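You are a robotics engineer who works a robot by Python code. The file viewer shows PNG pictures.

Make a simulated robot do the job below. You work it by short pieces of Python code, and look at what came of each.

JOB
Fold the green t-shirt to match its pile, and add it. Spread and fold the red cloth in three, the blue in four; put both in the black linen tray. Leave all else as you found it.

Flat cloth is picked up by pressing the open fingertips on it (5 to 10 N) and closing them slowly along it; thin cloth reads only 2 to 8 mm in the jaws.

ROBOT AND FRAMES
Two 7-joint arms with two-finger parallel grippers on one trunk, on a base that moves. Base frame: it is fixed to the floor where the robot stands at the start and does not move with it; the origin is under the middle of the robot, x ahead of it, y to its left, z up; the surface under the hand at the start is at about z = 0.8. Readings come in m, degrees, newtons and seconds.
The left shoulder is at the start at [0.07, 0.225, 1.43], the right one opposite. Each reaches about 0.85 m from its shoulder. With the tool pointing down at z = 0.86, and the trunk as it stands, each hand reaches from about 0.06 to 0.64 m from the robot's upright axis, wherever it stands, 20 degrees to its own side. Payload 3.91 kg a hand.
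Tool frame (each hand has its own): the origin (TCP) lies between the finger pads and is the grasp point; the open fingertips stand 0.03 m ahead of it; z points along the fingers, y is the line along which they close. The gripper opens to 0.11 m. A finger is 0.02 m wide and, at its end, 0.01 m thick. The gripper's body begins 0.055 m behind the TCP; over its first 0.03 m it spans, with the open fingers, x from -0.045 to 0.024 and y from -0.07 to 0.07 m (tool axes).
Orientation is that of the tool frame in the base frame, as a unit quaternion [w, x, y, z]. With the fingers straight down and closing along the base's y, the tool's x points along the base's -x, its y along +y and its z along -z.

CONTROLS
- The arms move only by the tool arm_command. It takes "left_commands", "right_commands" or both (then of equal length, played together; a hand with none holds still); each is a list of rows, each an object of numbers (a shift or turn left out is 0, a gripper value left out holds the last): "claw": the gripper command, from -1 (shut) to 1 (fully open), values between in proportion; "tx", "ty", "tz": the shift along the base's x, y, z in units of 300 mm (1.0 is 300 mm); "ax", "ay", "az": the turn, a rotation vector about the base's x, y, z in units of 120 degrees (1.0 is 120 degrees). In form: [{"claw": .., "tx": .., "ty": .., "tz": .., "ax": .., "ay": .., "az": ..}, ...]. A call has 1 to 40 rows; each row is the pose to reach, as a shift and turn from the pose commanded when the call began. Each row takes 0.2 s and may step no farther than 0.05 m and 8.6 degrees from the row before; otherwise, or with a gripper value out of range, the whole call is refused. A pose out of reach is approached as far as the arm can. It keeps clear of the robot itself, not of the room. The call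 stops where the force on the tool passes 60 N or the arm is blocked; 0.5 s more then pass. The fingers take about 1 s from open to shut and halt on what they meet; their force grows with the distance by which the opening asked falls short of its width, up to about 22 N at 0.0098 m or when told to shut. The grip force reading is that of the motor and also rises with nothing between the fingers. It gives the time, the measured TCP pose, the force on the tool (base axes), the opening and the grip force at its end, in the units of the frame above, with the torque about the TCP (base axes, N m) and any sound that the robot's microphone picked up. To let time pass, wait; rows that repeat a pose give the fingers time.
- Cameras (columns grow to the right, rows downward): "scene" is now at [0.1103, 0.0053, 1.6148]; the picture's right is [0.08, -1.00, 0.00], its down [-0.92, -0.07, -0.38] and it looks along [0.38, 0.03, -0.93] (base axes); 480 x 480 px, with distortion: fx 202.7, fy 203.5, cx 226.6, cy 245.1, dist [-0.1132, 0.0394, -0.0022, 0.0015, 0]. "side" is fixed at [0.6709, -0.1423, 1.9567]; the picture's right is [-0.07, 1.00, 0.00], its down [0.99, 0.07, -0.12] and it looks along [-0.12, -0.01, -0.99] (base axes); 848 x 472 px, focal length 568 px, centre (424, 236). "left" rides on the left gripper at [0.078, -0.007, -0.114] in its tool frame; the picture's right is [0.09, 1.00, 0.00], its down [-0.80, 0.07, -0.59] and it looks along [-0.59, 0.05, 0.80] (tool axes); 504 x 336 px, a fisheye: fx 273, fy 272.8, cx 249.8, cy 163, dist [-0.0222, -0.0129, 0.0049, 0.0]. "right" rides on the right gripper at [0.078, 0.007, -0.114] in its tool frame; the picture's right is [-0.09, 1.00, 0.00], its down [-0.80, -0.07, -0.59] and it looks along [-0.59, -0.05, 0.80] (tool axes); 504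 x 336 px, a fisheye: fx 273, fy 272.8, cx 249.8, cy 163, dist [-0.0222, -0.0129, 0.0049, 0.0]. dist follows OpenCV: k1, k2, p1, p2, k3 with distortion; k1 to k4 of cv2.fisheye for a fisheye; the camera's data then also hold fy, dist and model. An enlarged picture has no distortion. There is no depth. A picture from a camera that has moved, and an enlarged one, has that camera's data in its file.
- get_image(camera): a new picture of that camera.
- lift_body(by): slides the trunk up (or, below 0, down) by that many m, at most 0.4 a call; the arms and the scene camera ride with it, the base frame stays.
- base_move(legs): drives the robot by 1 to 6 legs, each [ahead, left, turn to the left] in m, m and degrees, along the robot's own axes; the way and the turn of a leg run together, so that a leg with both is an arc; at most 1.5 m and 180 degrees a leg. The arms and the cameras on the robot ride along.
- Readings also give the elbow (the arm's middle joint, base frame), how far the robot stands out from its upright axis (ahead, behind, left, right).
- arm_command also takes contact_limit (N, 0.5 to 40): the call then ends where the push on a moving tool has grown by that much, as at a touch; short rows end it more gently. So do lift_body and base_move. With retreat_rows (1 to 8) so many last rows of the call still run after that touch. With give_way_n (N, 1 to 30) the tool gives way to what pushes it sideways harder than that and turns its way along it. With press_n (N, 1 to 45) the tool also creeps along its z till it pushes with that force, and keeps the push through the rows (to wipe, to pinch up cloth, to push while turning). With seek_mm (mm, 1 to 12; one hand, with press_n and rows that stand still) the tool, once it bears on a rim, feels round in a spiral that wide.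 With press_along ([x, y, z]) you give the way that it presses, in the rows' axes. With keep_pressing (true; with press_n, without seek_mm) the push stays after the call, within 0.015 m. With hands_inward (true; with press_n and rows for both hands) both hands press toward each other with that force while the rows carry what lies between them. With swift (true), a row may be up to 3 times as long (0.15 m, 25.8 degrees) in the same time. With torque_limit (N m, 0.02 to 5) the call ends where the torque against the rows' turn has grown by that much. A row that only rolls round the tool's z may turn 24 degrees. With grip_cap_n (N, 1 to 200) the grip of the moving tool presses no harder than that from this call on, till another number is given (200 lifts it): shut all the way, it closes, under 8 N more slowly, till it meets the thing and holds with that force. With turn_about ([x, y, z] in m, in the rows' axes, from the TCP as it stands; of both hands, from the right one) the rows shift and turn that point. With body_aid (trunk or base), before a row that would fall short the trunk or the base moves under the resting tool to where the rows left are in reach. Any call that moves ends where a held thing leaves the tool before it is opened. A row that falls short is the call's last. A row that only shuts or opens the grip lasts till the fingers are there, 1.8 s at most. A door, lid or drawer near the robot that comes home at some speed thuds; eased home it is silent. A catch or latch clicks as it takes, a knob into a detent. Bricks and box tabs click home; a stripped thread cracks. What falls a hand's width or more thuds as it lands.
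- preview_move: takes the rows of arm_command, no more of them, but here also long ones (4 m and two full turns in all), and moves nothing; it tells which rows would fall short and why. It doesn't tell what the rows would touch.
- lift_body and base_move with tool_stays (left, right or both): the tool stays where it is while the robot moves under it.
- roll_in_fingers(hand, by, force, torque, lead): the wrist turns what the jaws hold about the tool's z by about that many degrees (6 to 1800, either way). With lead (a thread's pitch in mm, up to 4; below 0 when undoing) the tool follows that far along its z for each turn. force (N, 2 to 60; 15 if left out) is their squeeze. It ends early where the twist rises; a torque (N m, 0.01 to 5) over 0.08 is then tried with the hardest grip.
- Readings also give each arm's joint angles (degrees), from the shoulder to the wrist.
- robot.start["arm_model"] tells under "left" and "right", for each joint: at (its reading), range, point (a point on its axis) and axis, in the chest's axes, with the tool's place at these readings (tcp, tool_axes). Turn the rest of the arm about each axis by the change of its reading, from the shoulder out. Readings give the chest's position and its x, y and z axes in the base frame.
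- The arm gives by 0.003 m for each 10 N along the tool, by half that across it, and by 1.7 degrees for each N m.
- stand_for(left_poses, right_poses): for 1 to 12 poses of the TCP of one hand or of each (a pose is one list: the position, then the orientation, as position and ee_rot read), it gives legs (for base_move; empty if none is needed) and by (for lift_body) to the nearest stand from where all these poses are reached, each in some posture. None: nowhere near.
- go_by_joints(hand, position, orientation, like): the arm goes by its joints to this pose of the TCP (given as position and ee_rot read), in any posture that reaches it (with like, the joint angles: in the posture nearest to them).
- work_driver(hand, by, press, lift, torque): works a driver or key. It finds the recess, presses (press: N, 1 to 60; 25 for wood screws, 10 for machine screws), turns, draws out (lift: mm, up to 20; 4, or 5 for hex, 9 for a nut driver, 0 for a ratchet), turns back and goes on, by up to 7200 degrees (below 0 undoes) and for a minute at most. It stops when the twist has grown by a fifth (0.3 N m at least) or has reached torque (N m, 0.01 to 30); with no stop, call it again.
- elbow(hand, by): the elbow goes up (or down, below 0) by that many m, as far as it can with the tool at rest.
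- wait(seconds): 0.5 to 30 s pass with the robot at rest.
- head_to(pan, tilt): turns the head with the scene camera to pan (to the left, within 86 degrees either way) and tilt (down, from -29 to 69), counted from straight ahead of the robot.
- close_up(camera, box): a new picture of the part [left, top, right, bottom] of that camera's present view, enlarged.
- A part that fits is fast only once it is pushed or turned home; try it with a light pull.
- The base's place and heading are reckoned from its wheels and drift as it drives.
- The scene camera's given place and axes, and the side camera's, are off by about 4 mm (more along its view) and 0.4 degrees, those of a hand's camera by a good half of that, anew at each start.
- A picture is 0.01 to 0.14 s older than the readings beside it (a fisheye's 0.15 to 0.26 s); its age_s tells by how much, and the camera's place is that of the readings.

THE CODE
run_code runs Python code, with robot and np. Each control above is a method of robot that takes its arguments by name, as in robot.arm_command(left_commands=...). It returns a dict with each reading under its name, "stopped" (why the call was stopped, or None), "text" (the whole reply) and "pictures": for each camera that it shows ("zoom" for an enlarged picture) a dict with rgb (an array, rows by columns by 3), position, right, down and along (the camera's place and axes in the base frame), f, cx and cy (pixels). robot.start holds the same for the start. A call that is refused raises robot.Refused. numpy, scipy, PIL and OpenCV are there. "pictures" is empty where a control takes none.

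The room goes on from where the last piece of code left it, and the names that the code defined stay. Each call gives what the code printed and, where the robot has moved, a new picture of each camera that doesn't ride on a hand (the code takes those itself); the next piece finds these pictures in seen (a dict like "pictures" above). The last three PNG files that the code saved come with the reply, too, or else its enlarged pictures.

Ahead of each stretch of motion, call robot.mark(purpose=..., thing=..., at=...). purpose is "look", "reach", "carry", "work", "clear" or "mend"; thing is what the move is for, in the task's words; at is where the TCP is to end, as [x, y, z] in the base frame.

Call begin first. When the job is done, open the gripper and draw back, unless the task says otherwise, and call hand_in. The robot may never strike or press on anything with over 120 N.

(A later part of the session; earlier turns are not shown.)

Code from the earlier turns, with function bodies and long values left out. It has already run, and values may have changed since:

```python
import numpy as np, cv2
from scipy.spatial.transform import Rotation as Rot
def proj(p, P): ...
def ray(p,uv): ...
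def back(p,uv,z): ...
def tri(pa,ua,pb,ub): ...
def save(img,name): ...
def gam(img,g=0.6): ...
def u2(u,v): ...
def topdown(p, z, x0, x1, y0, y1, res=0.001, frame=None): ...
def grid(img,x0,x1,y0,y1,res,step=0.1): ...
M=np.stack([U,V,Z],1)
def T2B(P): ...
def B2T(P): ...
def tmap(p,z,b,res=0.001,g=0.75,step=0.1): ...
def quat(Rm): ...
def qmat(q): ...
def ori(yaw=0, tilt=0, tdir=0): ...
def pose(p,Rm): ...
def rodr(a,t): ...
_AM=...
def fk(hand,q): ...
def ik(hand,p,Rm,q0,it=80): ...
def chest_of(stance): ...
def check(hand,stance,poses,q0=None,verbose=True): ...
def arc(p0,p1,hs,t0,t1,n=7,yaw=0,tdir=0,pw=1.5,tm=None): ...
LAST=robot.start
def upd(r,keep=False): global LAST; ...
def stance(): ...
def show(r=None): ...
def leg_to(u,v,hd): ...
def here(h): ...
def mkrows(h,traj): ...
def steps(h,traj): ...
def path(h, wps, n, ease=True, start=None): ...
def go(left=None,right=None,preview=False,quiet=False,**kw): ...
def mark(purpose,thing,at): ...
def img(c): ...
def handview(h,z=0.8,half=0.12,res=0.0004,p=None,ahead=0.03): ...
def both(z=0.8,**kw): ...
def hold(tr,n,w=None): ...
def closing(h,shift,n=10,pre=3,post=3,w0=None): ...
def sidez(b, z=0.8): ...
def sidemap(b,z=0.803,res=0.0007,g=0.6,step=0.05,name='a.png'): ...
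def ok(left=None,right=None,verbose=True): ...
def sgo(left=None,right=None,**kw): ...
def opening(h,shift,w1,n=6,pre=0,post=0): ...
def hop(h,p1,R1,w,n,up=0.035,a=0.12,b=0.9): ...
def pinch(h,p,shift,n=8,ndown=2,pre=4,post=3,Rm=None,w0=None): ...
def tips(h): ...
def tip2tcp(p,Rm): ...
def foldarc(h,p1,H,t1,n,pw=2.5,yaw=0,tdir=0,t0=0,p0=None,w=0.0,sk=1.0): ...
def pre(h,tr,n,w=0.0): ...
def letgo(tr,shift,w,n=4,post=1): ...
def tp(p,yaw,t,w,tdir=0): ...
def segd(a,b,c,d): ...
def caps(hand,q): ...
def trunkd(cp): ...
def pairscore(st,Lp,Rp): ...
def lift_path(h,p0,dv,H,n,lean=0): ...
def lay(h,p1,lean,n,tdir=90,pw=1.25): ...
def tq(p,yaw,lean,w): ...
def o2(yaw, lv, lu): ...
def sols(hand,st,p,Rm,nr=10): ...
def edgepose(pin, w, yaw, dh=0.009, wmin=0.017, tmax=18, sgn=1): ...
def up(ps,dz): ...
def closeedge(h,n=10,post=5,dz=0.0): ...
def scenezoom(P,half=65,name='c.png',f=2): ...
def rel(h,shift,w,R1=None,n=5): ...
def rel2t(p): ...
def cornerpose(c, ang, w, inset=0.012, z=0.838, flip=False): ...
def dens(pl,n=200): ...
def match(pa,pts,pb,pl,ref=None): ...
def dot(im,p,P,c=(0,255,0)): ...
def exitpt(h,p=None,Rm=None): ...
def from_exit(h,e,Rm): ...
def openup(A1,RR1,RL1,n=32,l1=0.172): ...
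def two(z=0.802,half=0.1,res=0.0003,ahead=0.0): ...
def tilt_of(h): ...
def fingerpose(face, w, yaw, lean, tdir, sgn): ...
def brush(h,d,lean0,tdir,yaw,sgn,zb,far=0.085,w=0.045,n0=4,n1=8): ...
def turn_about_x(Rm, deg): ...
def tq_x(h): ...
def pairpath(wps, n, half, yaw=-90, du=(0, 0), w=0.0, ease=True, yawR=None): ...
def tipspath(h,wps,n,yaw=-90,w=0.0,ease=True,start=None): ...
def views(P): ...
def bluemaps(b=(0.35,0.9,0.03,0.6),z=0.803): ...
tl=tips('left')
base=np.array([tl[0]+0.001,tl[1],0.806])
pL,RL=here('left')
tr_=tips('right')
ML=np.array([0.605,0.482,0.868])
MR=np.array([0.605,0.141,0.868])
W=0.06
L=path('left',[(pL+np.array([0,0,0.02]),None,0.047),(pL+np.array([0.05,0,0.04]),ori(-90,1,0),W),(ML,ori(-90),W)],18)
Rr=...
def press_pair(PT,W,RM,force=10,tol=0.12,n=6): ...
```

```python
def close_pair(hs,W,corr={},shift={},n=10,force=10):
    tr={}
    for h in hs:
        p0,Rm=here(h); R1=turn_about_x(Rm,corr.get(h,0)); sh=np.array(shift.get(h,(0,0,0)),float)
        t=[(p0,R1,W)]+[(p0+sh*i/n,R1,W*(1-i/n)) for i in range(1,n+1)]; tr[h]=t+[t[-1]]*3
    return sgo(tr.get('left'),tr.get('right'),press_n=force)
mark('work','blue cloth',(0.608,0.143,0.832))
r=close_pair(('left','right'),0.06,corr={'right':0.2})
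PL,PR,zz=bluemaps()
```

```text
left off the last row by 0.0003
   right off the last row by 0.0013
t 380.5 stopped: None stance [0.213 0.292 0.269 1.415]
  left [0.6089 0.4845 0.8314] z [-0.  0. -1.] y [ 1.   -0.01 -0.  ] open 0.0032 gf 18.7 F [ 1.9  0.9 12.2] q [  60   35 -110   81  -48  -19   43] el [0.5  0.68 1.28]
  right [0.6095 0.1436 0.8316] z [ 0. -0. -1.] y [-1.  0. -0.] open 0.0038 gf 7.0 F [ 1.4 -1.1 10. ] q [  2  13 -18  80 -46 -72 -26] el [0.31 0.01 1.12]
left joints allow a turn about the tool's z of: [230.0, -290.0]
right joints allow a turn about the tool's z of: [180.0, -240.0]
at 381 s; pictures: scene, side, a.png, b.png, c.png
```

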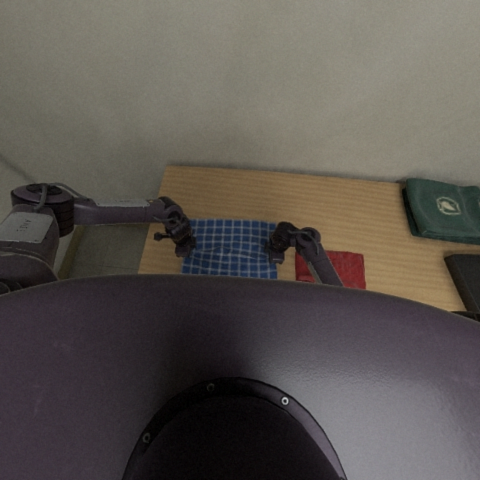

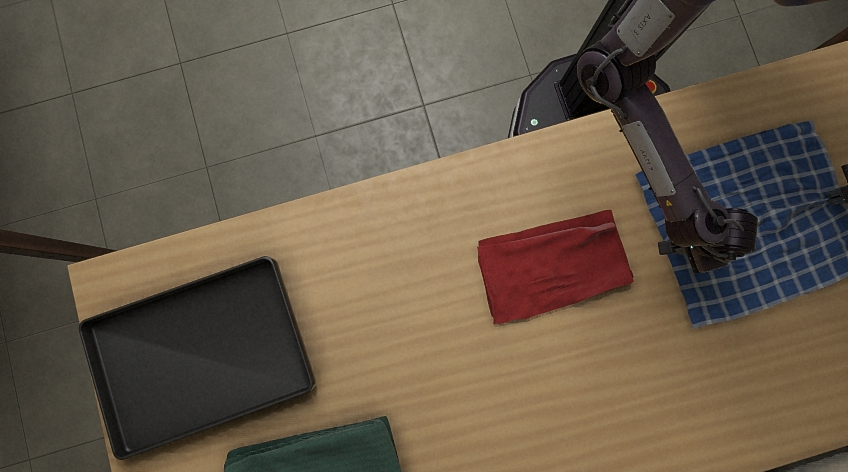

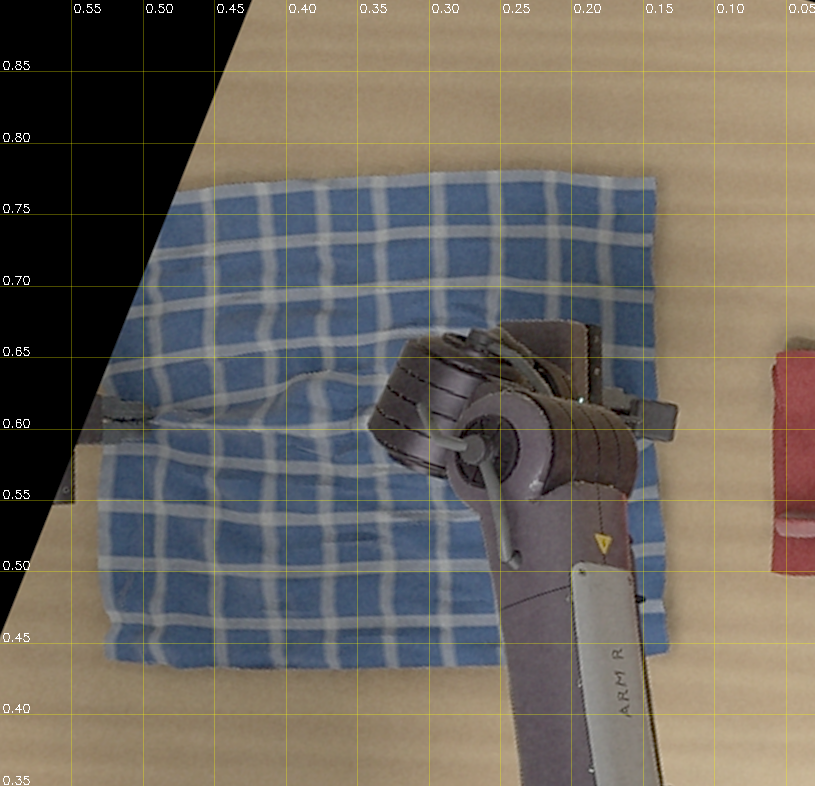

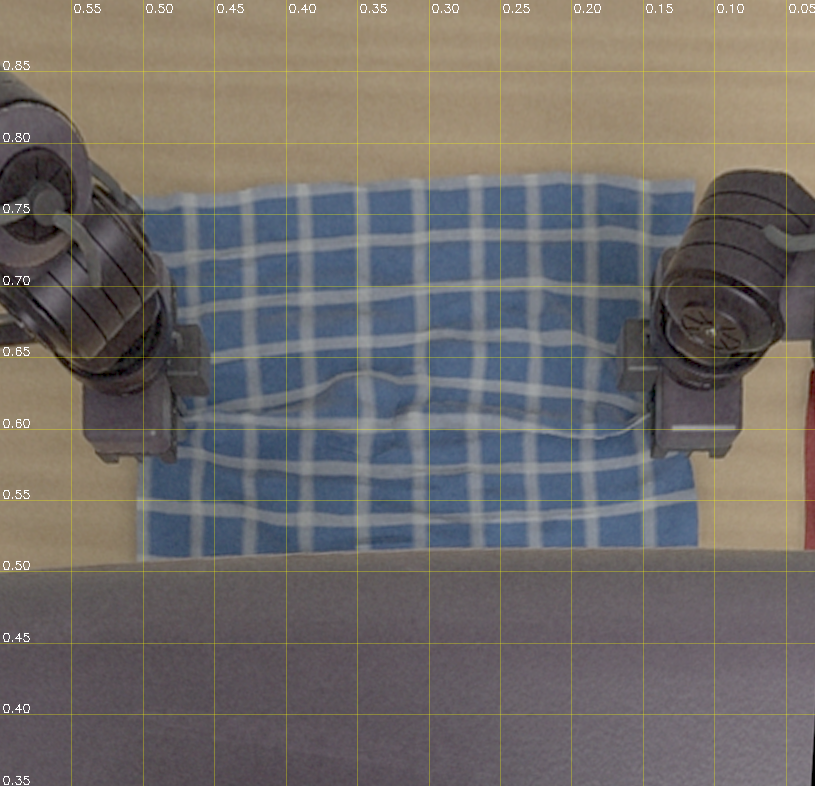

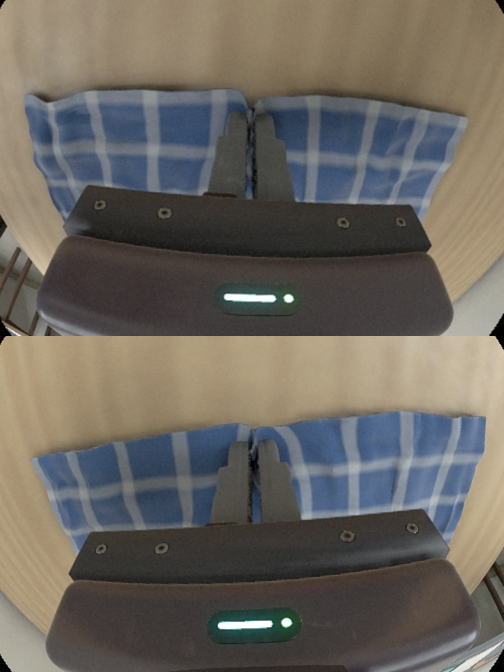

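```python
for nm,P_,uv in (('L near',PL,(26,95)),('L far',PL,(467,117)),('R far',PR,(33,458-336)),('R near',PR,(486,418-336))):
    print(nm,B2T(back(P_,uv,0.802)))
for nm,P_,uv in (('L pad',PL,(250,113)),('R pad',PR,(253,106))): print(nm,B2T(back(P_,uv,0.802)))
r=robot.close_up(camera='left',box=[170,60,330,200]); save(gam(r['pictures']['zoom']['rgb'],0.6),'a.png')
r=robot.close_up(camera='right',box=[170,60,330,200]); save(gam(r['pictures']['zoom']['rgb'],0.6),'b.png')
```

```text
L near [0.4437 0.5053 0.802 ]
L far [0.7708 0.5137 0.802 ]
R far [0.7733 0.118  0.802 ]
R near [0.4323 0.1138 0.802 ]
L pad [0.6086 0.4935 0.802 ]
R pad [0.606  0.1314 0.802 ]
at 381 s; pictures: a.png, b.png
```

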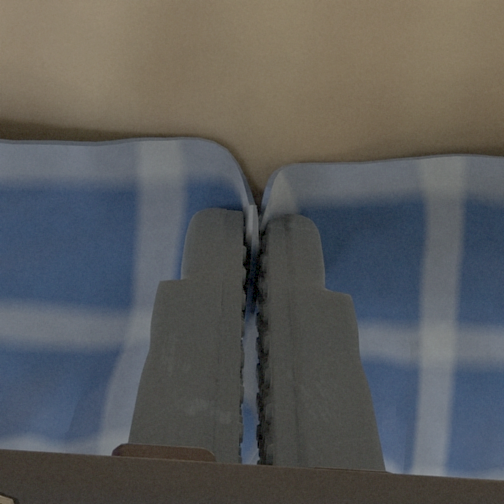

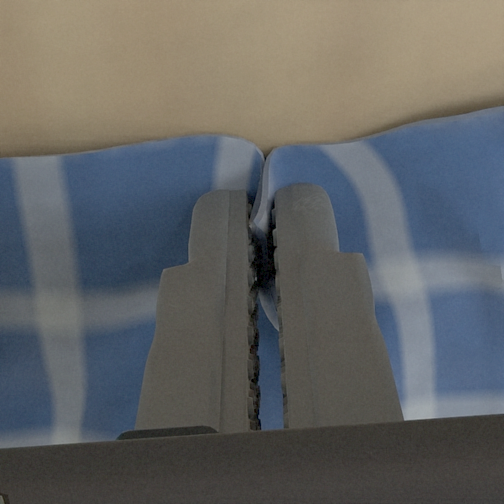

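```python
L=tipspath('left',[(0.61,0.486,0.87,0),(0.62,0.488,0.96,3),(0.665,0.488,0.995,8)],12)
Rr=tipspath('right',[(0.61,0.142,0.87,0),(0.62,0.141,0.96,3),(0.665,0.141,1.0,8)],12,yaw=90)
mark('work','blue cloth',Rr[-1][0])
r=sgo(L,Rr)
r=robot.close_up(camera='scene',box=[165,185,305,285]); Z1=r['pictures']['zoom']; save(cv2.resize(gam(Z1['rgb'],0.55),None,fx=1.6,fy=1.6),'a.png')
PL=img('left');PR=img('right'); save(cv2.resize(np.vstack([gam(PL['rgb'],0.7)[:230,100:400],gam(PR['rgb'],0.7)[:230,100:400]]),None,fx=2,fy=2),'b.png')
```

```text
left off the last row by 0.0048
   right off the last row by 0.0045
t 384.9 stopped: None stance [0.213 0.292 0.269 1.416]
  left [0.66   0.4892 1.0201] z [ 0.14  0.   -0.99] y [0.99 0.   0.14] open 0.0032 gf 18.3 F [-0.3 -0.2  0.6] q [  78   48 -100  106  -69  -20   55] el [0.49 0.73 1.37]
  right [0.6599 0.1407 1.0253] z [ 0.13  0.   -0.99] y [-0.99 -0.   -0.13] open 0.0032 gf 4.8 F [-0.  -1.6  0.4] q [  -2   -3   -5  111  -19 -102  -67] el [0.29 0.09 1.12]
left joints allow a turn about the tool's z of: [240.0, -120.0]
right joints allow a turn about the tool's z of: [40.0, -60.0]
at 386 s; pictures: scene, side, a.png, b.png
```

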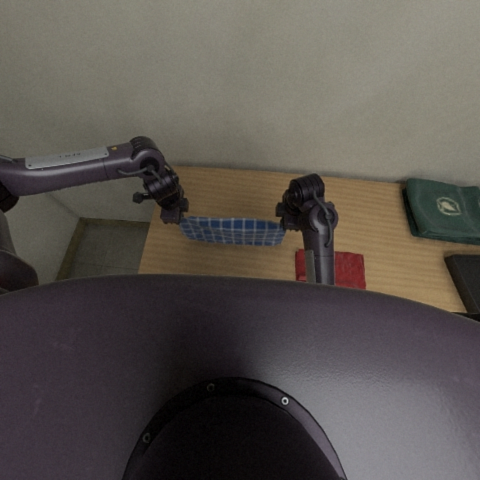

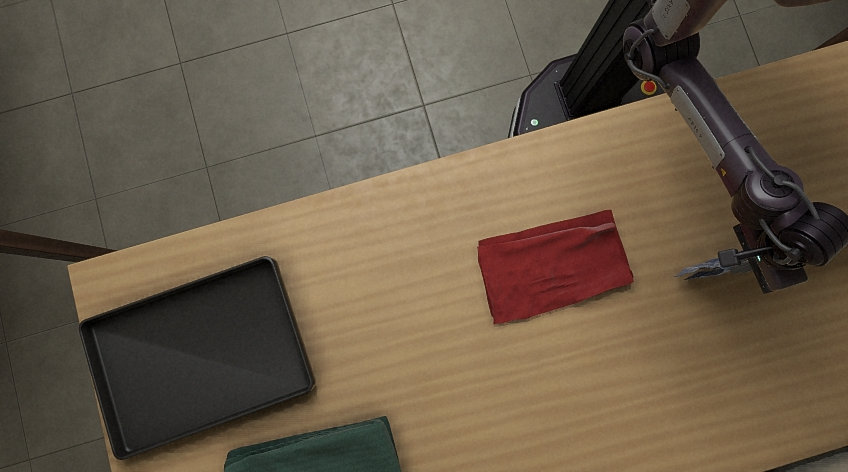

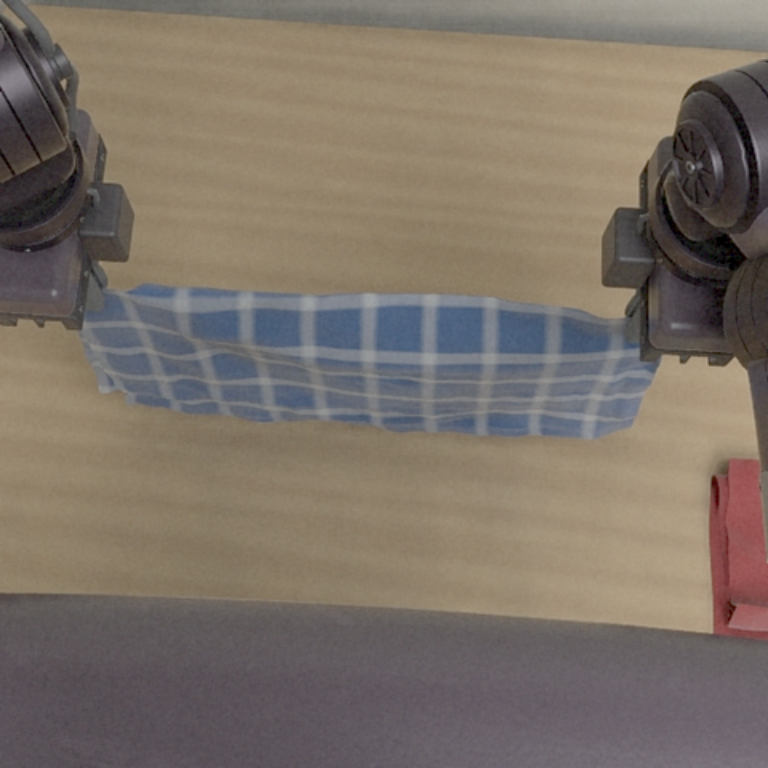

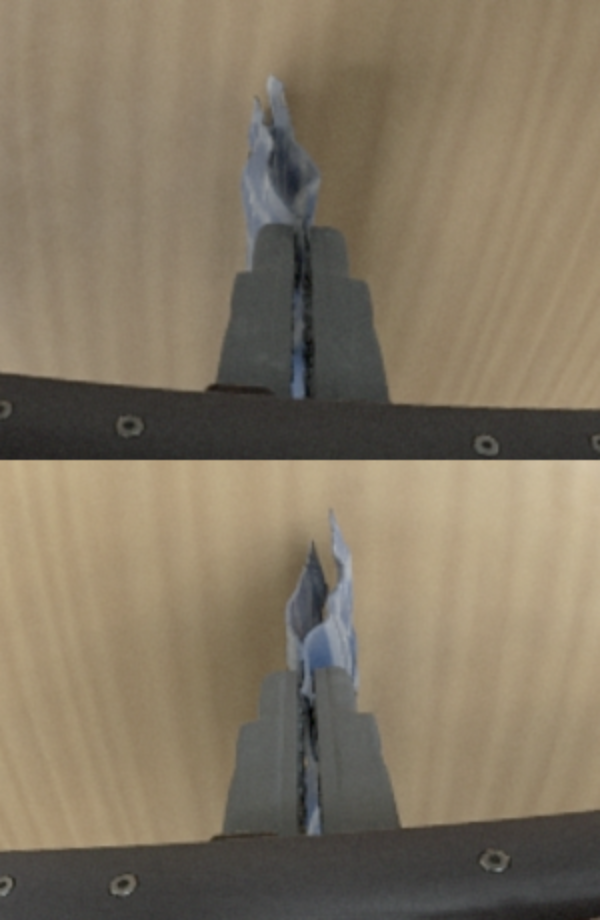

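```python
L=tipspath('left',[(0.64,0.488,0.966,11),(0.56,0.488,0.888,22),(0.497,0.488,0.834,33),(0.478,0.488,0.816,36)],14)
Rr=tipspath('right',[(0.64,0.141,0.97,11),(0.56,0.141,0.89,22),(0.497,0.141,0.835,33),(0.476,0.141,0.816,36)],14,yaw=90)
def slip_off(tr,yaw,sgn,lean,w=0.022,back=0.035,n=3):
    p,Rm,_=tr[-1]; t=p+0.03*(M.T@Rm)[:,2]+np.array([-0.001,0,-0.002]); out=list(tr)
    for i in range(1,n+1): out.append(fingerpose(t,0.005+(w-0.005)*i/n,yaw,lean,0,sgn))
    out.append(out[-1])
    for f in (0.25,0.6,1.0): out.append((out[len(tr)+n][0]+np.array([-back*f,0,0.004*f**2]),out[-1][1],w))
    return out
L=slip_off(L,-90,1,36); Rr=slip_off(Rr,90,-1,36)
for t in (L,Rr): t+= [(t[-1][0]+np.array([-0.008,0,0.015]),t[-1][1],0.022),(t[-1][0]+np.array([-0.008,0,0.035]),t[-1][1],0.022)]
mark('work','blue cloth',Rr[13][0])
r=sgo(L,Rr)
PL,PR,zz=bluemaps((0.35,0.75,0.03,0.6),0.804)
```

```text
t 391.4 stopped: None stance [0.213 0.292 0.269 1.416]
  left [0.4255 0.4878 0.8846] z [ 0.59 -0.   -0.81] y [0.81 0.01 0.59] open 0.022 gf 0.0 F [-0.2 -1.7 -1.9] q [  22   52 -122  112   68  -48  -37] el [0.34 0.75 1.23]
  right [0.4227 0.1403 0.8833] z [ 0.59  0.   -0.81] y [-0.81  0.   -0.59] open 0.0217 gf 0.0 F [ 0.9 -1.1 -1.4] q [-27  43 -64 113  54 -34 -63] el [ 0.18 -0.12  1.2 ]
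left joints allow a turn about the tool's z of: [140.0, -220.0]
right joints allow a turn about the tool's z of: [270.0, -120.0]
at 391 s; pictures: scene, side, a.png, b.png, c.png
```

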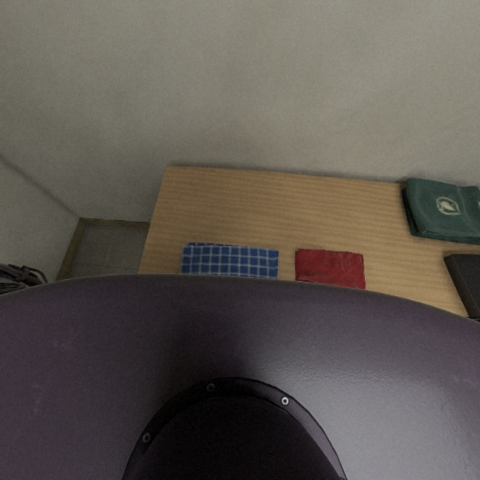

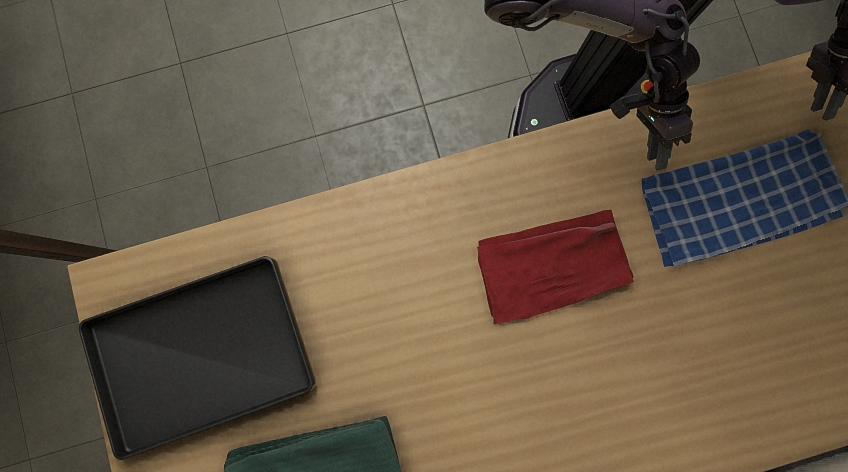

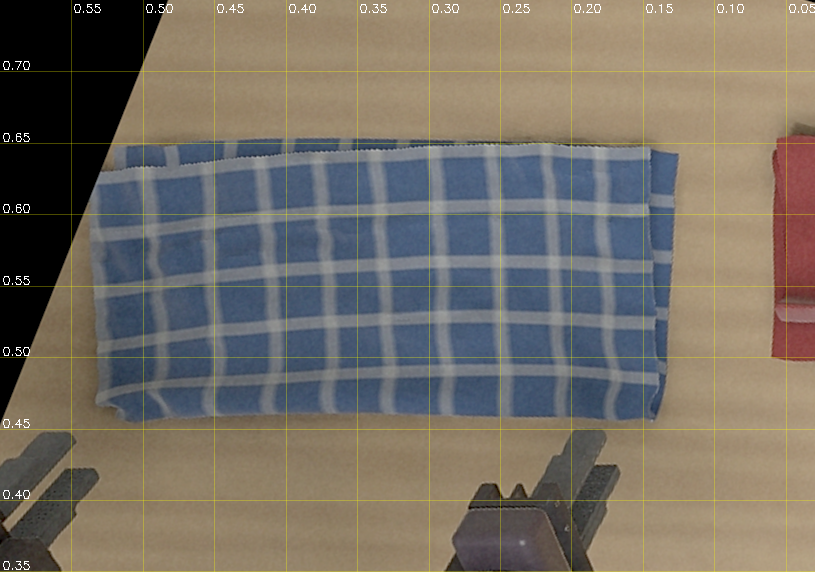

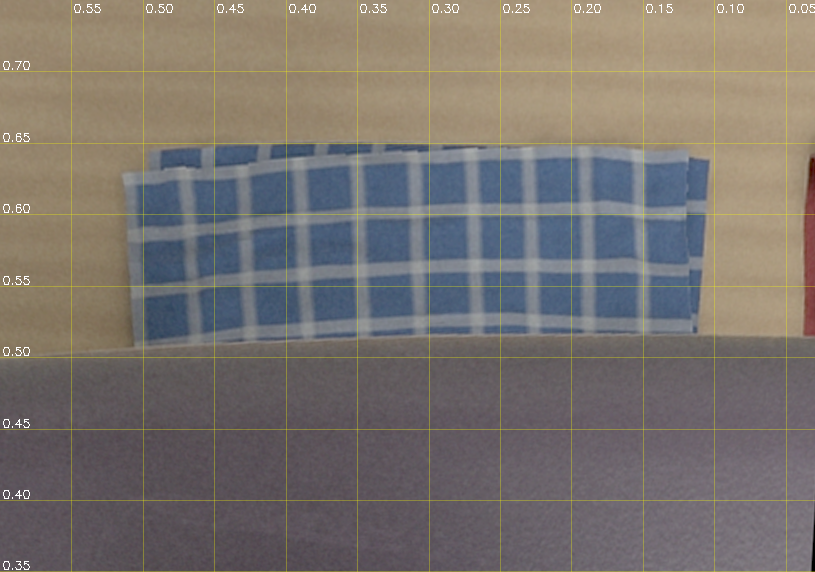

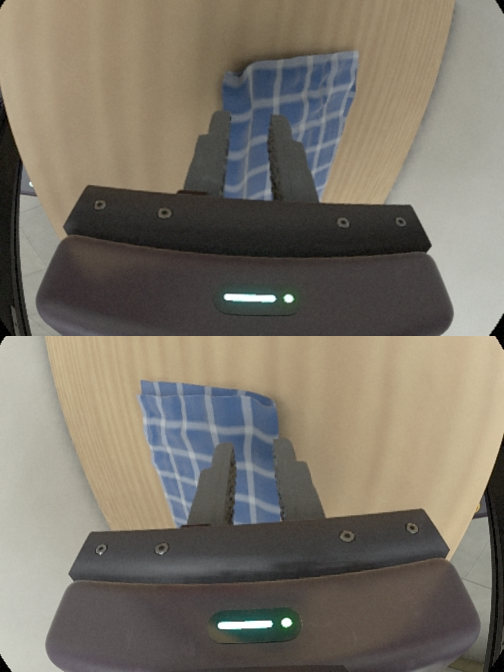

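```python
W=0.06; best=None
for lr,ll in ((4,4),(8,6),(12,6),(12,10),(18,8)):
    RR=ori(0,lr,0); RL=ori(-180,ll,180)
    NR=tip2tcp(np.array([0.482,0.31,0.84]),RR); FL=tip2tcp(np.array([0.625,0.31,0.84]),RL)
    L=path('left',[((0.56,0.45,0.895),ori(-130,12,0),0.045),(FL,RL,W)],18)
    Rr=path('right',[((0.44,0.21,0.885),ori(50,20,0),0.045),(NR,RR,W)],18)
    L2=L+[(FL+np.array([0,0,-0.035]),RL,W)]; R2=Rr+[(NR+np.array([0,0,-0.035]),RR,W)]
    g=ok(L2,R2); print(lr,ll,g)
    if g: best=(lr,ll); break
```

```text
4 4 True
at 391 s; pictures: scene, side
```

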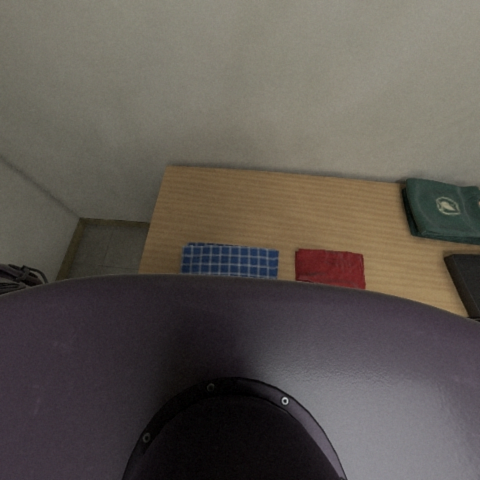

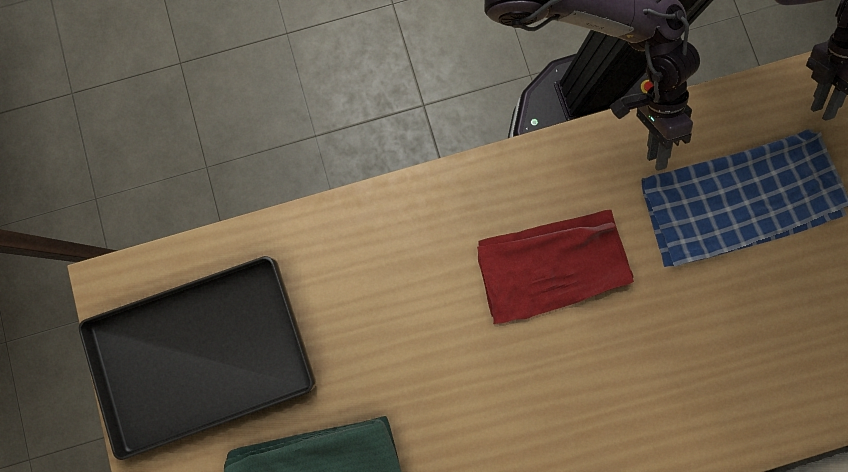

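```python
W=0.06
RR=ori(0,4,0); RL=ori(-180,4,180)
NR=tip2tcp(np.array([0.482,0.31,0.84]),RR); FL=tip2tcp(np.array([0.625,0.31,0.84]),RL)
L=path('left',[((0.56,0.45,0.895),ori(-130,12,0),0.045),(FL,RL,W)],18)
Rr=path('right',[((0.44,0.21,0.885),ori(50,20,0),0.045),(NR,RR,W)],18)
mark('reach','blue cloth middle line',NR)
r=sgo(L,Rr)
pa=img('left'); pb=img('right')
for h,p_,nm in (('left',pa,'a.png'),('right',pb,'b.png')):
    c=B2T(LAST[h+'_position']); b=(c[0]-0.09,c[0]+0.09,0.08,0.54); res=0.0005
    im=tmap(p_,0.804,b,res,0.7,0.02); Rm=M.T@qmat(LAST[h+'_ee_rot']); w=LAST[h+'_opening']
    for s in (-1,1):
        q=np.array([c+Rm@np.array([x,s*(w/2+y),0.03]) for x,y in ((-.01,0),(.01,0),(.01,.01),(-.01,.01))])
        cv2.polylines(im,[np.int32(np.c_[(b[3]-q[:,1])/res,(b[1]-q[:,0])/res])],True,(255,0,255),1)
    save(im,nm)
save(np.vstack([gam(pa['rgb'],0.7),gam(pb['rgb'],0.7)]),'c.png')
```

```text
t 395.8 stopped: None stance [0.213 0.292 0.269 1.416]
  left [0.627  0.3099 0.8706] z [-0.07 -0.01 -1.  ] y [ 0.   -1.    0.01] open 0.0598 gf 0.0 F [1.3 0.1 1.5] q [ 54  10 -92  64 -68 -24 -40] el [0.52 0.55 1.24]
  right [0.4793 0.3092 0.8694] z [ 0.07 -0.   -1.  ] y [ 0.01  1.   -0.  ] open 0.0595 gf 0.2 F [ 0.6 -0.9 -0.2] q [-16  -7 -48  90  68 -69 -20] el [0.21 0.12 1.13]
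left joints allow a turn about the tool's z of: [170.0, -330.0]
right joints allow a turn about the tool's z of: [0.0, -360.0]
at 396 s; pictures: scene, side, a.png, b.png, c.png
```

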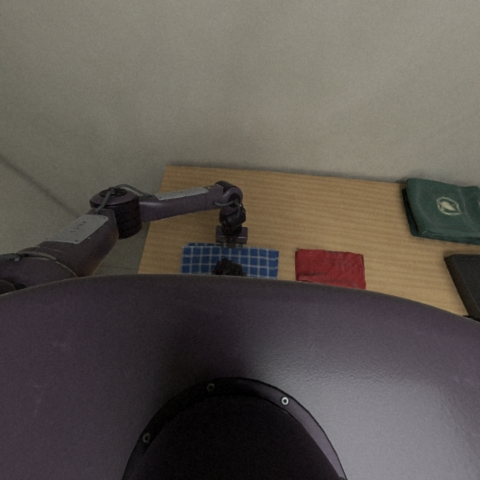

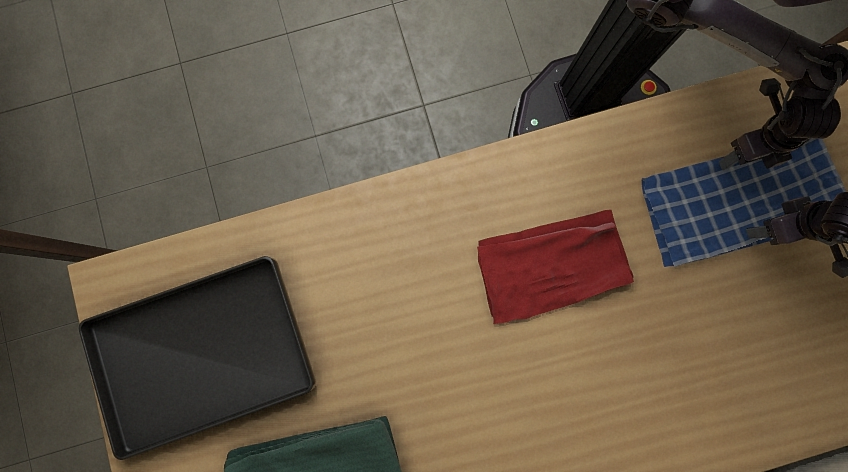

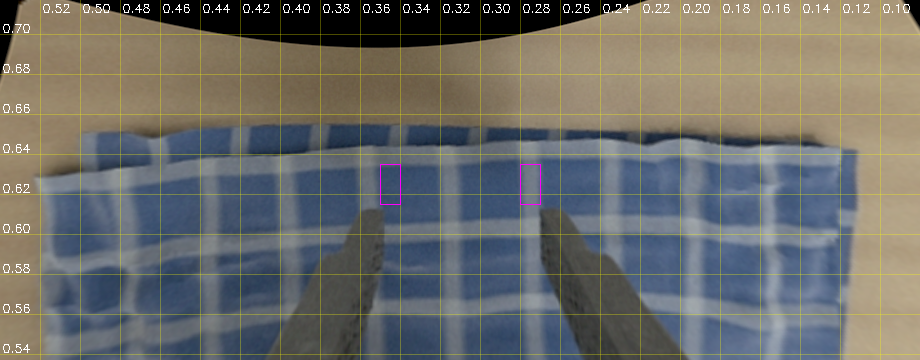

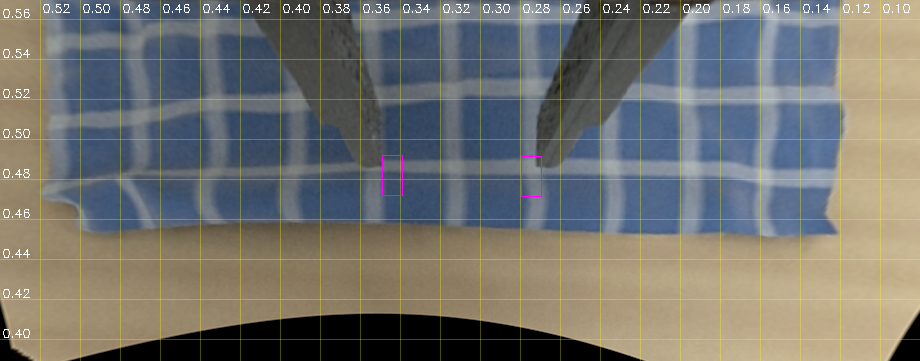

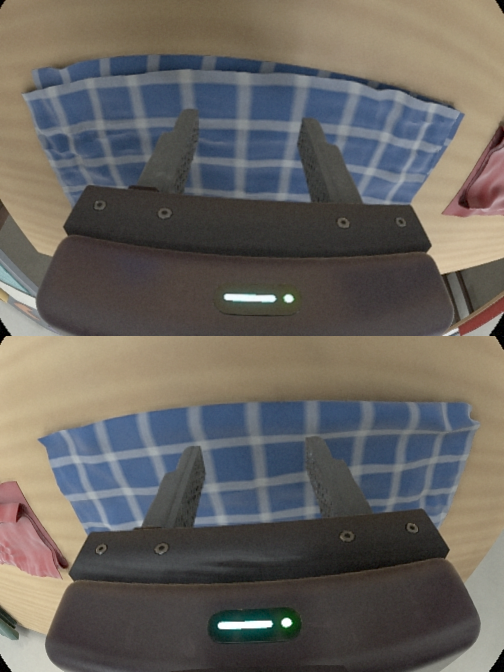

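```python
PL_=tip2tcp(np.array([0.625,0.3115,0.807]),RL); PR_=tip2tcp(np.array([0.480,0.3145,0.807]),RR)
mark('reach','blue cloth middle line',PR_)
T0,D_=press_pair({'left':PL_,'right':PR_},0.06,{'left':RL,'right':RR})
```

```text
left tilt [ 0.22 -4.  ] dtorque 0.026 [0.627  0.3105 0.8569] [1.9, 0.6, 2.6]
right tilt [-0.56 -3.86] dtorque 0.024 [0.479  0.309  0.8539] [0.2, -1.1, 1.1]
at 397 s; pictures: scene, side
```

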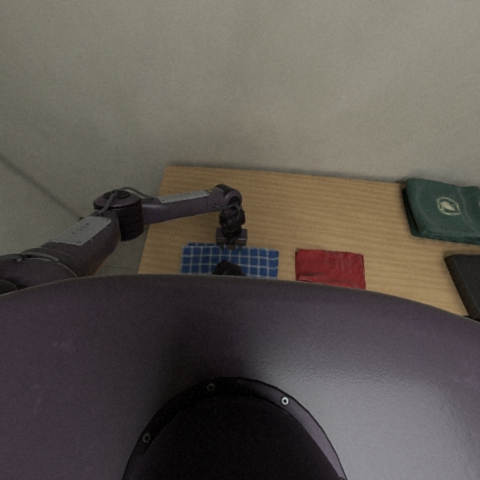

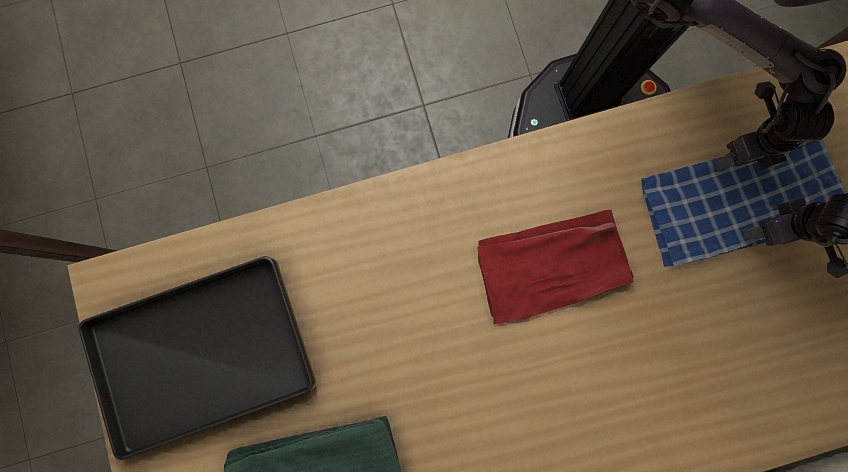

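```python
print(LAST.get('stopped')); print(LAST['text'][:2500] if 'text' in LAST else LAST.keys())
```

```text
stopped in row 3 (right hand): the arm was blocked (upper arm on the robot's body); the commanded pose is now the measured one
time_s: 396.7
left_position: [0.4818, 0.5073, 0.8569]
left_ee_rot: [0.008, 0.984, 0.176, -0.034]
left_ft_force: [1.9, 0.6, 2.6]
left_ft_torque: [-0.23, 0.13, 0.34]
left_opening: 0.0598
left_gripper_force: 0.0
left_joint angles: [53.6, 8.6, -93.2, 61.4, -66.2, -23.8, -41.5]
left_elbow: [0.301, 0.691, 1.237]
right_position: [0.3434, 0.455, 0.8539]
right_ee_rot: [0.034, -0.172, 0.984, 0.001]
right_ft_force: [0.2, -1.1, 1.1]
right_ft_torque: [-0.04, 0.12, 0.05]
right_opening: 0.0595
right_gripper_force: 0.0
right_joint angles: [-17.3, -8.3, -45.5, 87.9, 62.6, -65.9, -17.7]
right_elbow: [0.151, 0.19, 1.13]
left joints allow a turn about the tool's z of: [160.0, -330.0]
right joints allow a turn about the tool's z of: [0.0, -360.0]
the right upper arm leant on something, up to 30 N
trunk travel left (down, up): [-0.911, 0.029]
robot x, y, heading: [0.0993, 0.3479, 20.4]
stands out: [0.53, 0.26, 0.32, 0.29]
chest position: [0.1003, 0.3503, 1.4157]
chest axes: [[0.9373, 0.3486, -0.0028], [-0.3486, 0.9373, -0.0004], [0.0025, 0.0013, 1.0]]
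head pan, tilt: [4.4, 67.6]
stops so far: 1
stopped in row 3 (right hand): the arm was blocked (upper arm on the robot's body); the commanded pose is now the measured one
at 397 s; pictures: none, as the robot has not moved
```

```python
mark('mend','right elbow clear of the trunk',B2T(LAST['right_position']))
r=robot.elbow(hand='right',by=0.08); upd(r); show(r); print([l for l in r['text'].split('\n') if 'leant' in l or 'stop' in l or 'elbow' in l])
```

```text
t 397.2 stopped: None stance [0.213 0.292 0.269 1.416]
  left [0.6268 0.3104 0.857 ] z [-0.07 -0.   -1.  ] y [ 0. -1.  0.] open 0.0598 gf 0.0 F [2.  0.  2.6] q [ 54   9 -93  62 -66 -24 -42] el [0.52 0.55 1.24]
  right [0.4791 0.3091 0.8541] z [ 0.07 -0.01 -1.  ] y [ 0.01  1.   -0.01] open 0.0595 gf 0.1 F [-0.2 -1.1  1.2] q [-17  -8 -46  88  63 -66 -18] el [0.21 0.13 1.13]
['left_elbow: [0.301, 0.691, 1.237]', 'right_elbow: [0.151, 0.19, 1.13]', 'the right upper arm leant on something, up to 24 N', 'stops so far: 1']
at 397 s; pictures: scene, side
```

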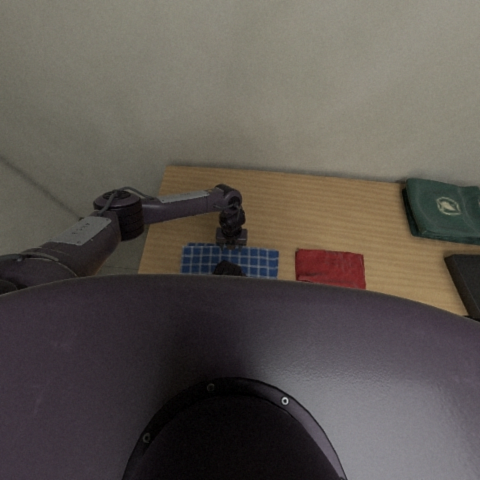

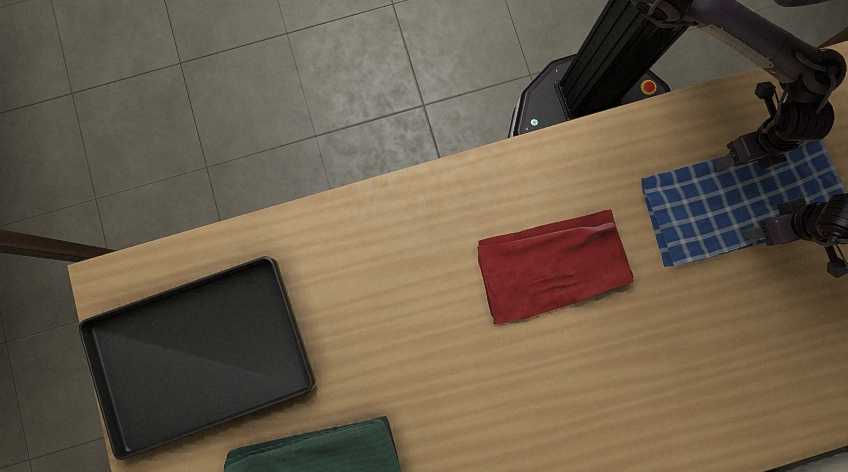

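```python
print(_AM['right'].keys()); print([j['range'] for j in robot.start['arm_model']['right']['joints']] if 'joints' in robot.start['arm_model']['right'] else robot.start['arm_model']['right'])
st=stance(); c,C=chest_of(st)
pp=C.T@(np.array(LAST['right_position'])-c); RRc=C.T@qmat(LAST['right_ee_rot'])
from scipy.optimize import least_squares
def ik_q2(hand,pp,RRc,q0,q2):
    def f(x):
        q=np.r_[x[0],q2,x[1:]]; p,Rm,_,_=fk(hand,q); return np.r_[(p-pp)*10,Rot.from_matrix(Rm@RRc.T).as_rotvec()]
    s=least_squares(f,np.r_[q0[0],q0[2:]]); return np.r_[s.x[0],q2,s.x[1:]],np.abs(s.fun).max()
q=np.array(LAST['right_joint angles'],float); FAM={}
for q2 in (-8,-4,0,5,10,15,20,25):
    q,e=ik_q2('right',pp,RRc,q,q2); FAM[q2]=q; pts=fk('right',q)[2]; print(q2,q.round(0),round(e,4),B2T(c+C@pts[3]).round(3))
```

```text
dict_keys(['ax', 'pt', 'at', 'rg', 'tcp', 'ta'])
{'at': [-3.78, 2.41, -32.08, 101.18, 0.27, -96.62, 31.85], 'range': [[-66.0, 170.0], [-23.0, 147.0], [-147.0, 147.0], [2.0, 144.0], [-84.0, 84.0], [-115.0, 115.0], [-172.0, 172.0]], 'point': [[0.0677, -0.1558, 0.0002], [0.0677, -0.2258, 0.0002], [0.062, -0.2295, -0.0896], [0.0653, -0.2276, -0.3005], [0.3069, -0.0757, -0.2867], [0.3701, -0.0363, -0.2778], [0.3703, -0.0363, -0.3328]], 'axis': [[0.0, -1.0, -0.0005], [-0.9979, 0.0, 0.0644], [-0.0644, -0.0415, -0.9971], [0.5324, -0.8465, 0.0009], [0.1005, 0.0621, -0.993], [0.5283, -0.849, 0.0003], [0.0027, 0.0013, -1.0]], 'slides': [False, False, False, False, False, False, False], 'tcp': [0.3706, -0.0361, -0.4678], 'tool_axes': [[-1.0, -0.0007, -0.0027], [-0.0007, 1.0, 0.0012], [0.0027, 0.0013, -1.0]]}
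-8 [-16.  -8. -46.  87.  62. -67. -16.] 0.0 [0.212 0.123 1.129]
-4 [-14.  -4. -50.  88.  58. -70.  -8.] 0.0 [0.221 0.103 1.124]
0 [-12.   0. -53.  89.  53. -73.   1.] 0.0 [0.231 0.083 1.12 ]
5 [-10.   5. -56.  91.  41. -77.  16.] 0.0 [0.243 0.057 1.118]
10 [ -7.  10. -57.  93.  21. -79.  37.] 0.0 [0.257 0.031 1.118]
15 [ 13.  15. -64.  89. -55. -72. 118.] 0.0 [0.357 0.007 1.131]
20 [ 18.  20. -73.  92. -49. -66. 121.] 0.0606 [ 0.379 -0.017  1.144]
25 [ 19.  25. -77.  96. -38. -62. 115.] 0.13 [ 0.379 -0.042  1.153]
at 397 s; pictures: none, as the robot has not moved
```

```python
r=robot.elbow(hand='right',by=-0.02); upd(r); show(r); print([l for l in r['text'].split('\n') if 'leant' in l or 'stop' in l or 'elbow' in l])
```

```text
t 397.9 stopped: None stance [0.213 0.292 0.269 1.416]
  left [0.6272 0.31   0.857 ] z [-0.07 -0.   -1.  ] y [ 0. -1.  0.] open 0.0598 gf 0.2 F [ 0.6 -0.6  1.2] q [ 54   9 -93  62 -66 -24 -42] el [0.52 0.55 1.24]
  right [0.4797 0.3095 0.8545] z [ 0.07 -0.01 -1.  ] y [ 0.01  1.   -0.01] open 0.0595 gf 0.1 F [-0.5 -1.7 -0.6] q [-15  -5 -49  88  60 -69 -12] el [0.22 0.11 1.12]
['left_elbow: [0.301, 0.691, 1.237]', 'right_elbow: [0.165, 0.177, 1.125]', 'the right upper arm leant on something, up to 24 N', 'stops so far: 1']
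at 398 s; pictures: scene, side
```

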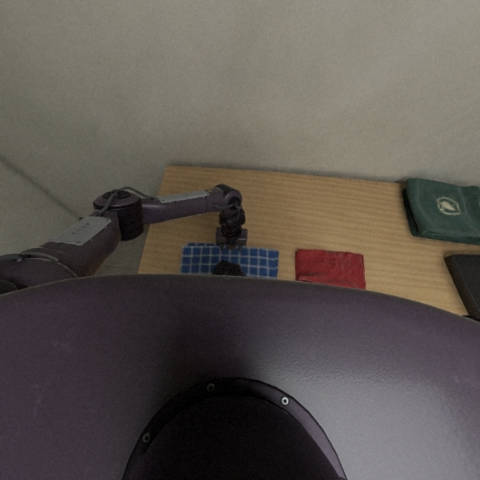

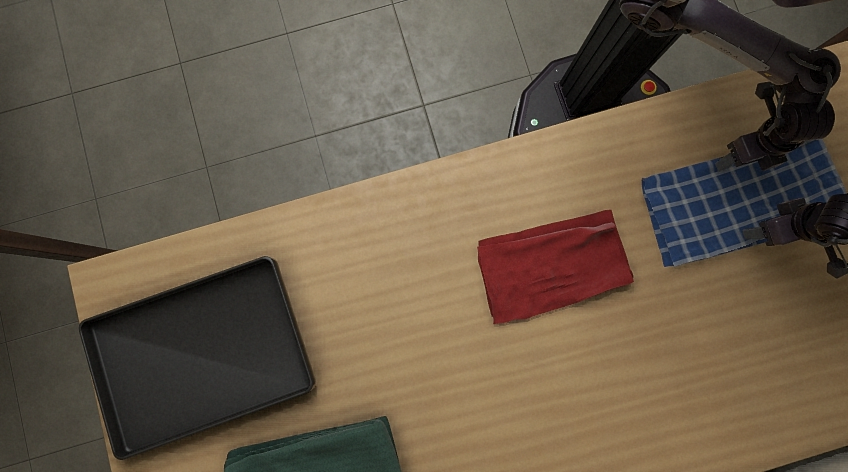

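```python
q0=np.array(LAST['right_joint angles'],float)
pp,RRc,_,_=fk('right',q0)
q=q0.copy(); FAM={}
for q2 in (0,4,7,9,11,12,13,14,15):
    q,e=ik_q2('right',pp,RRc,q,q2); FAM[q2]=q
    dev=np.array([C@(fk('right',q0+(q-q0)*t)[0]+0.03*fk('right',q0+(q-q0)*t)[1][:,2]-pp-0.03*RRc[:,2]) for t in np.linspace(0,1,11)]); dev=dev@M
    print(q2,q.round(0),round(e,4),B2T(c+C@fk('right',q)[2][3]).round(3),'dev',dev.min(0).round(4),dev.max(0).round(4))
```

```text
0 [-13.   0. -53.  90.  54. -73.  -0.] 0.0 [0.228 0.083 1.12 ] dev [ 0. -0.  0.] [0.0009 0.0008 0.0003]
4 [-11.   4. -55.  91.  45. -76.  11.] 0.0 [0.238 0.062 1.118] dev [-0. -0.  0.] [0.0032 0.0028 0.0008]
7 [ -9.   7. -57.  92.  36. -77.  21.] 0.0 [0.246 0.047 1.118] dev [ 0. -0.  0.] [0.0059 0.0054 0.0014]
9 [ -8.   9. -57.  93.  29. -78.  30.] 0.0 [0.251 0.037 1.118] dev [ 0. -0.  0.] [0.0085 0.008  0.0018]
11 [ -7.  11. -57.  94.  18. -79.  40.] 0.0 [0.258 0.026 1.119] dev [ 0. -0.  0.] [0.0118 0.0118 0.0023]
12 [ -6.  12. -57.  94.  12. -79.  46.] 0.0 [0.263 0.021 1.119] dev [-0. -0. -0.] [0.0141 0.0145 0.0027]
13 [ -5.  13. -57.  95.   4. -79.  54.] 0.0 [0.268 0.016 1.12 ] dev [-0. -0. -0.] [0.0169 0.0184 0.0032]
14 [ -3.  14. -56.  95.  -7. -79.  65.] 0.0 [0.277 0.011 1.121] dev [-0. -0.  0.] [0.021  0.0246 0.004 ]
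15 [  1.  15. -57.  93. -27. -78.  85.] 0.0 [0.299 0.006 1.122] dev [-0. -0. -0.] [0.0293 0.0401 0.0067]
at 398 s; pictures: none, as the robot has not moved
```

```python
Pt=T2B(PR_+np.array([0,0,0.018])); x,y,z,w=Rot.from_matrix(RR).as_quat()
mark('mend','right elbow clear of the trunk',B2T(Pt))
r=robot.go_by_joints(hand='right',position=[float(a) for a in Pt],orientation=[float(w),float(x),float(y),float(z)],like=[float(a) for a in FAM[7]])
upd(r); show(r); print([l for l in r['text'].split('\n') if 'leant' in l or 'stop' in l or 'elbow' in l]); print(here('right')[0],here('left')[0])
```

```text
t 399.3 stopped: None stance [0.213 0.292 0.269 1.416]
  left [0.627  0.3105 0.8575] z [-0.07 -0.   -1.  ] y [ 0. -1.  0.] open 0.0598 gf 0.1 F [ 2.4 -0.5  0.3] q [ 54   9 -93  62 -66 -24 -42] el [0.52 0.55 1.24]
  right [0.4779 0.3139 0.8548] z [ 0.07 -0.   -1.  ] y [-0.  1. -0.] open 0.0595 gf 0.0 F [ 1.1 -2.8  0.2] q [ -9   7 -56  92  36 -77  21] el [0.24 0.05 1.12]
['left_elbow: [0.3, 0.691, 1.238]', 'right_elbow: [0.211, 0.132, 1.119]', 'stops so far: 1']
[0.4779 0.3139 0.8548] [0.627  0.3105 0.8575]
at 399 s; pictures: scene, side
```

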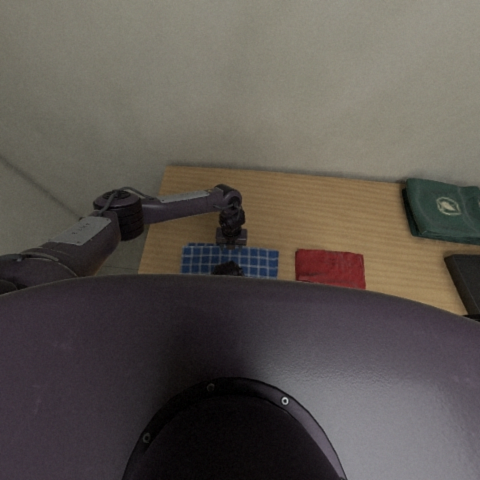

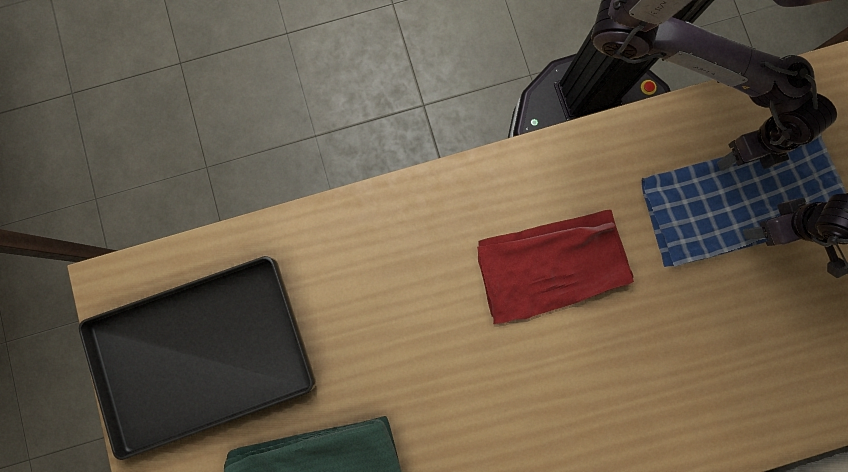

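```python
def warn():
    w=[l for l in LAST['text'].split('\n') if 'leant' in l or 'stopped' in l or 'sound' in l]
    if w: print('WARN',w)
mark('reach','blue cloth middle line',PR_)
T0,D_=press_pair({'left':PL_,'right':PR_},0.06,{'left':RL,'right':RR}); warn(); print(LAST['right_joint angles'])
```

```text
left tilt [-0.01 -3.96] dtorque 0.151 [0.6265 0.3107 0.8328] [1.4, 1.2, 9.0]
right tilt [ 0.12 -3.97] dtorque -0.459 [0.4789 0.3154 0.8325] [1.2, -1.4, 9.2]
[-10.6, 3.8, -53.1, 87.4, 33.4, -72.7, 21.0]
at 401 s; pictures: scene, side
```

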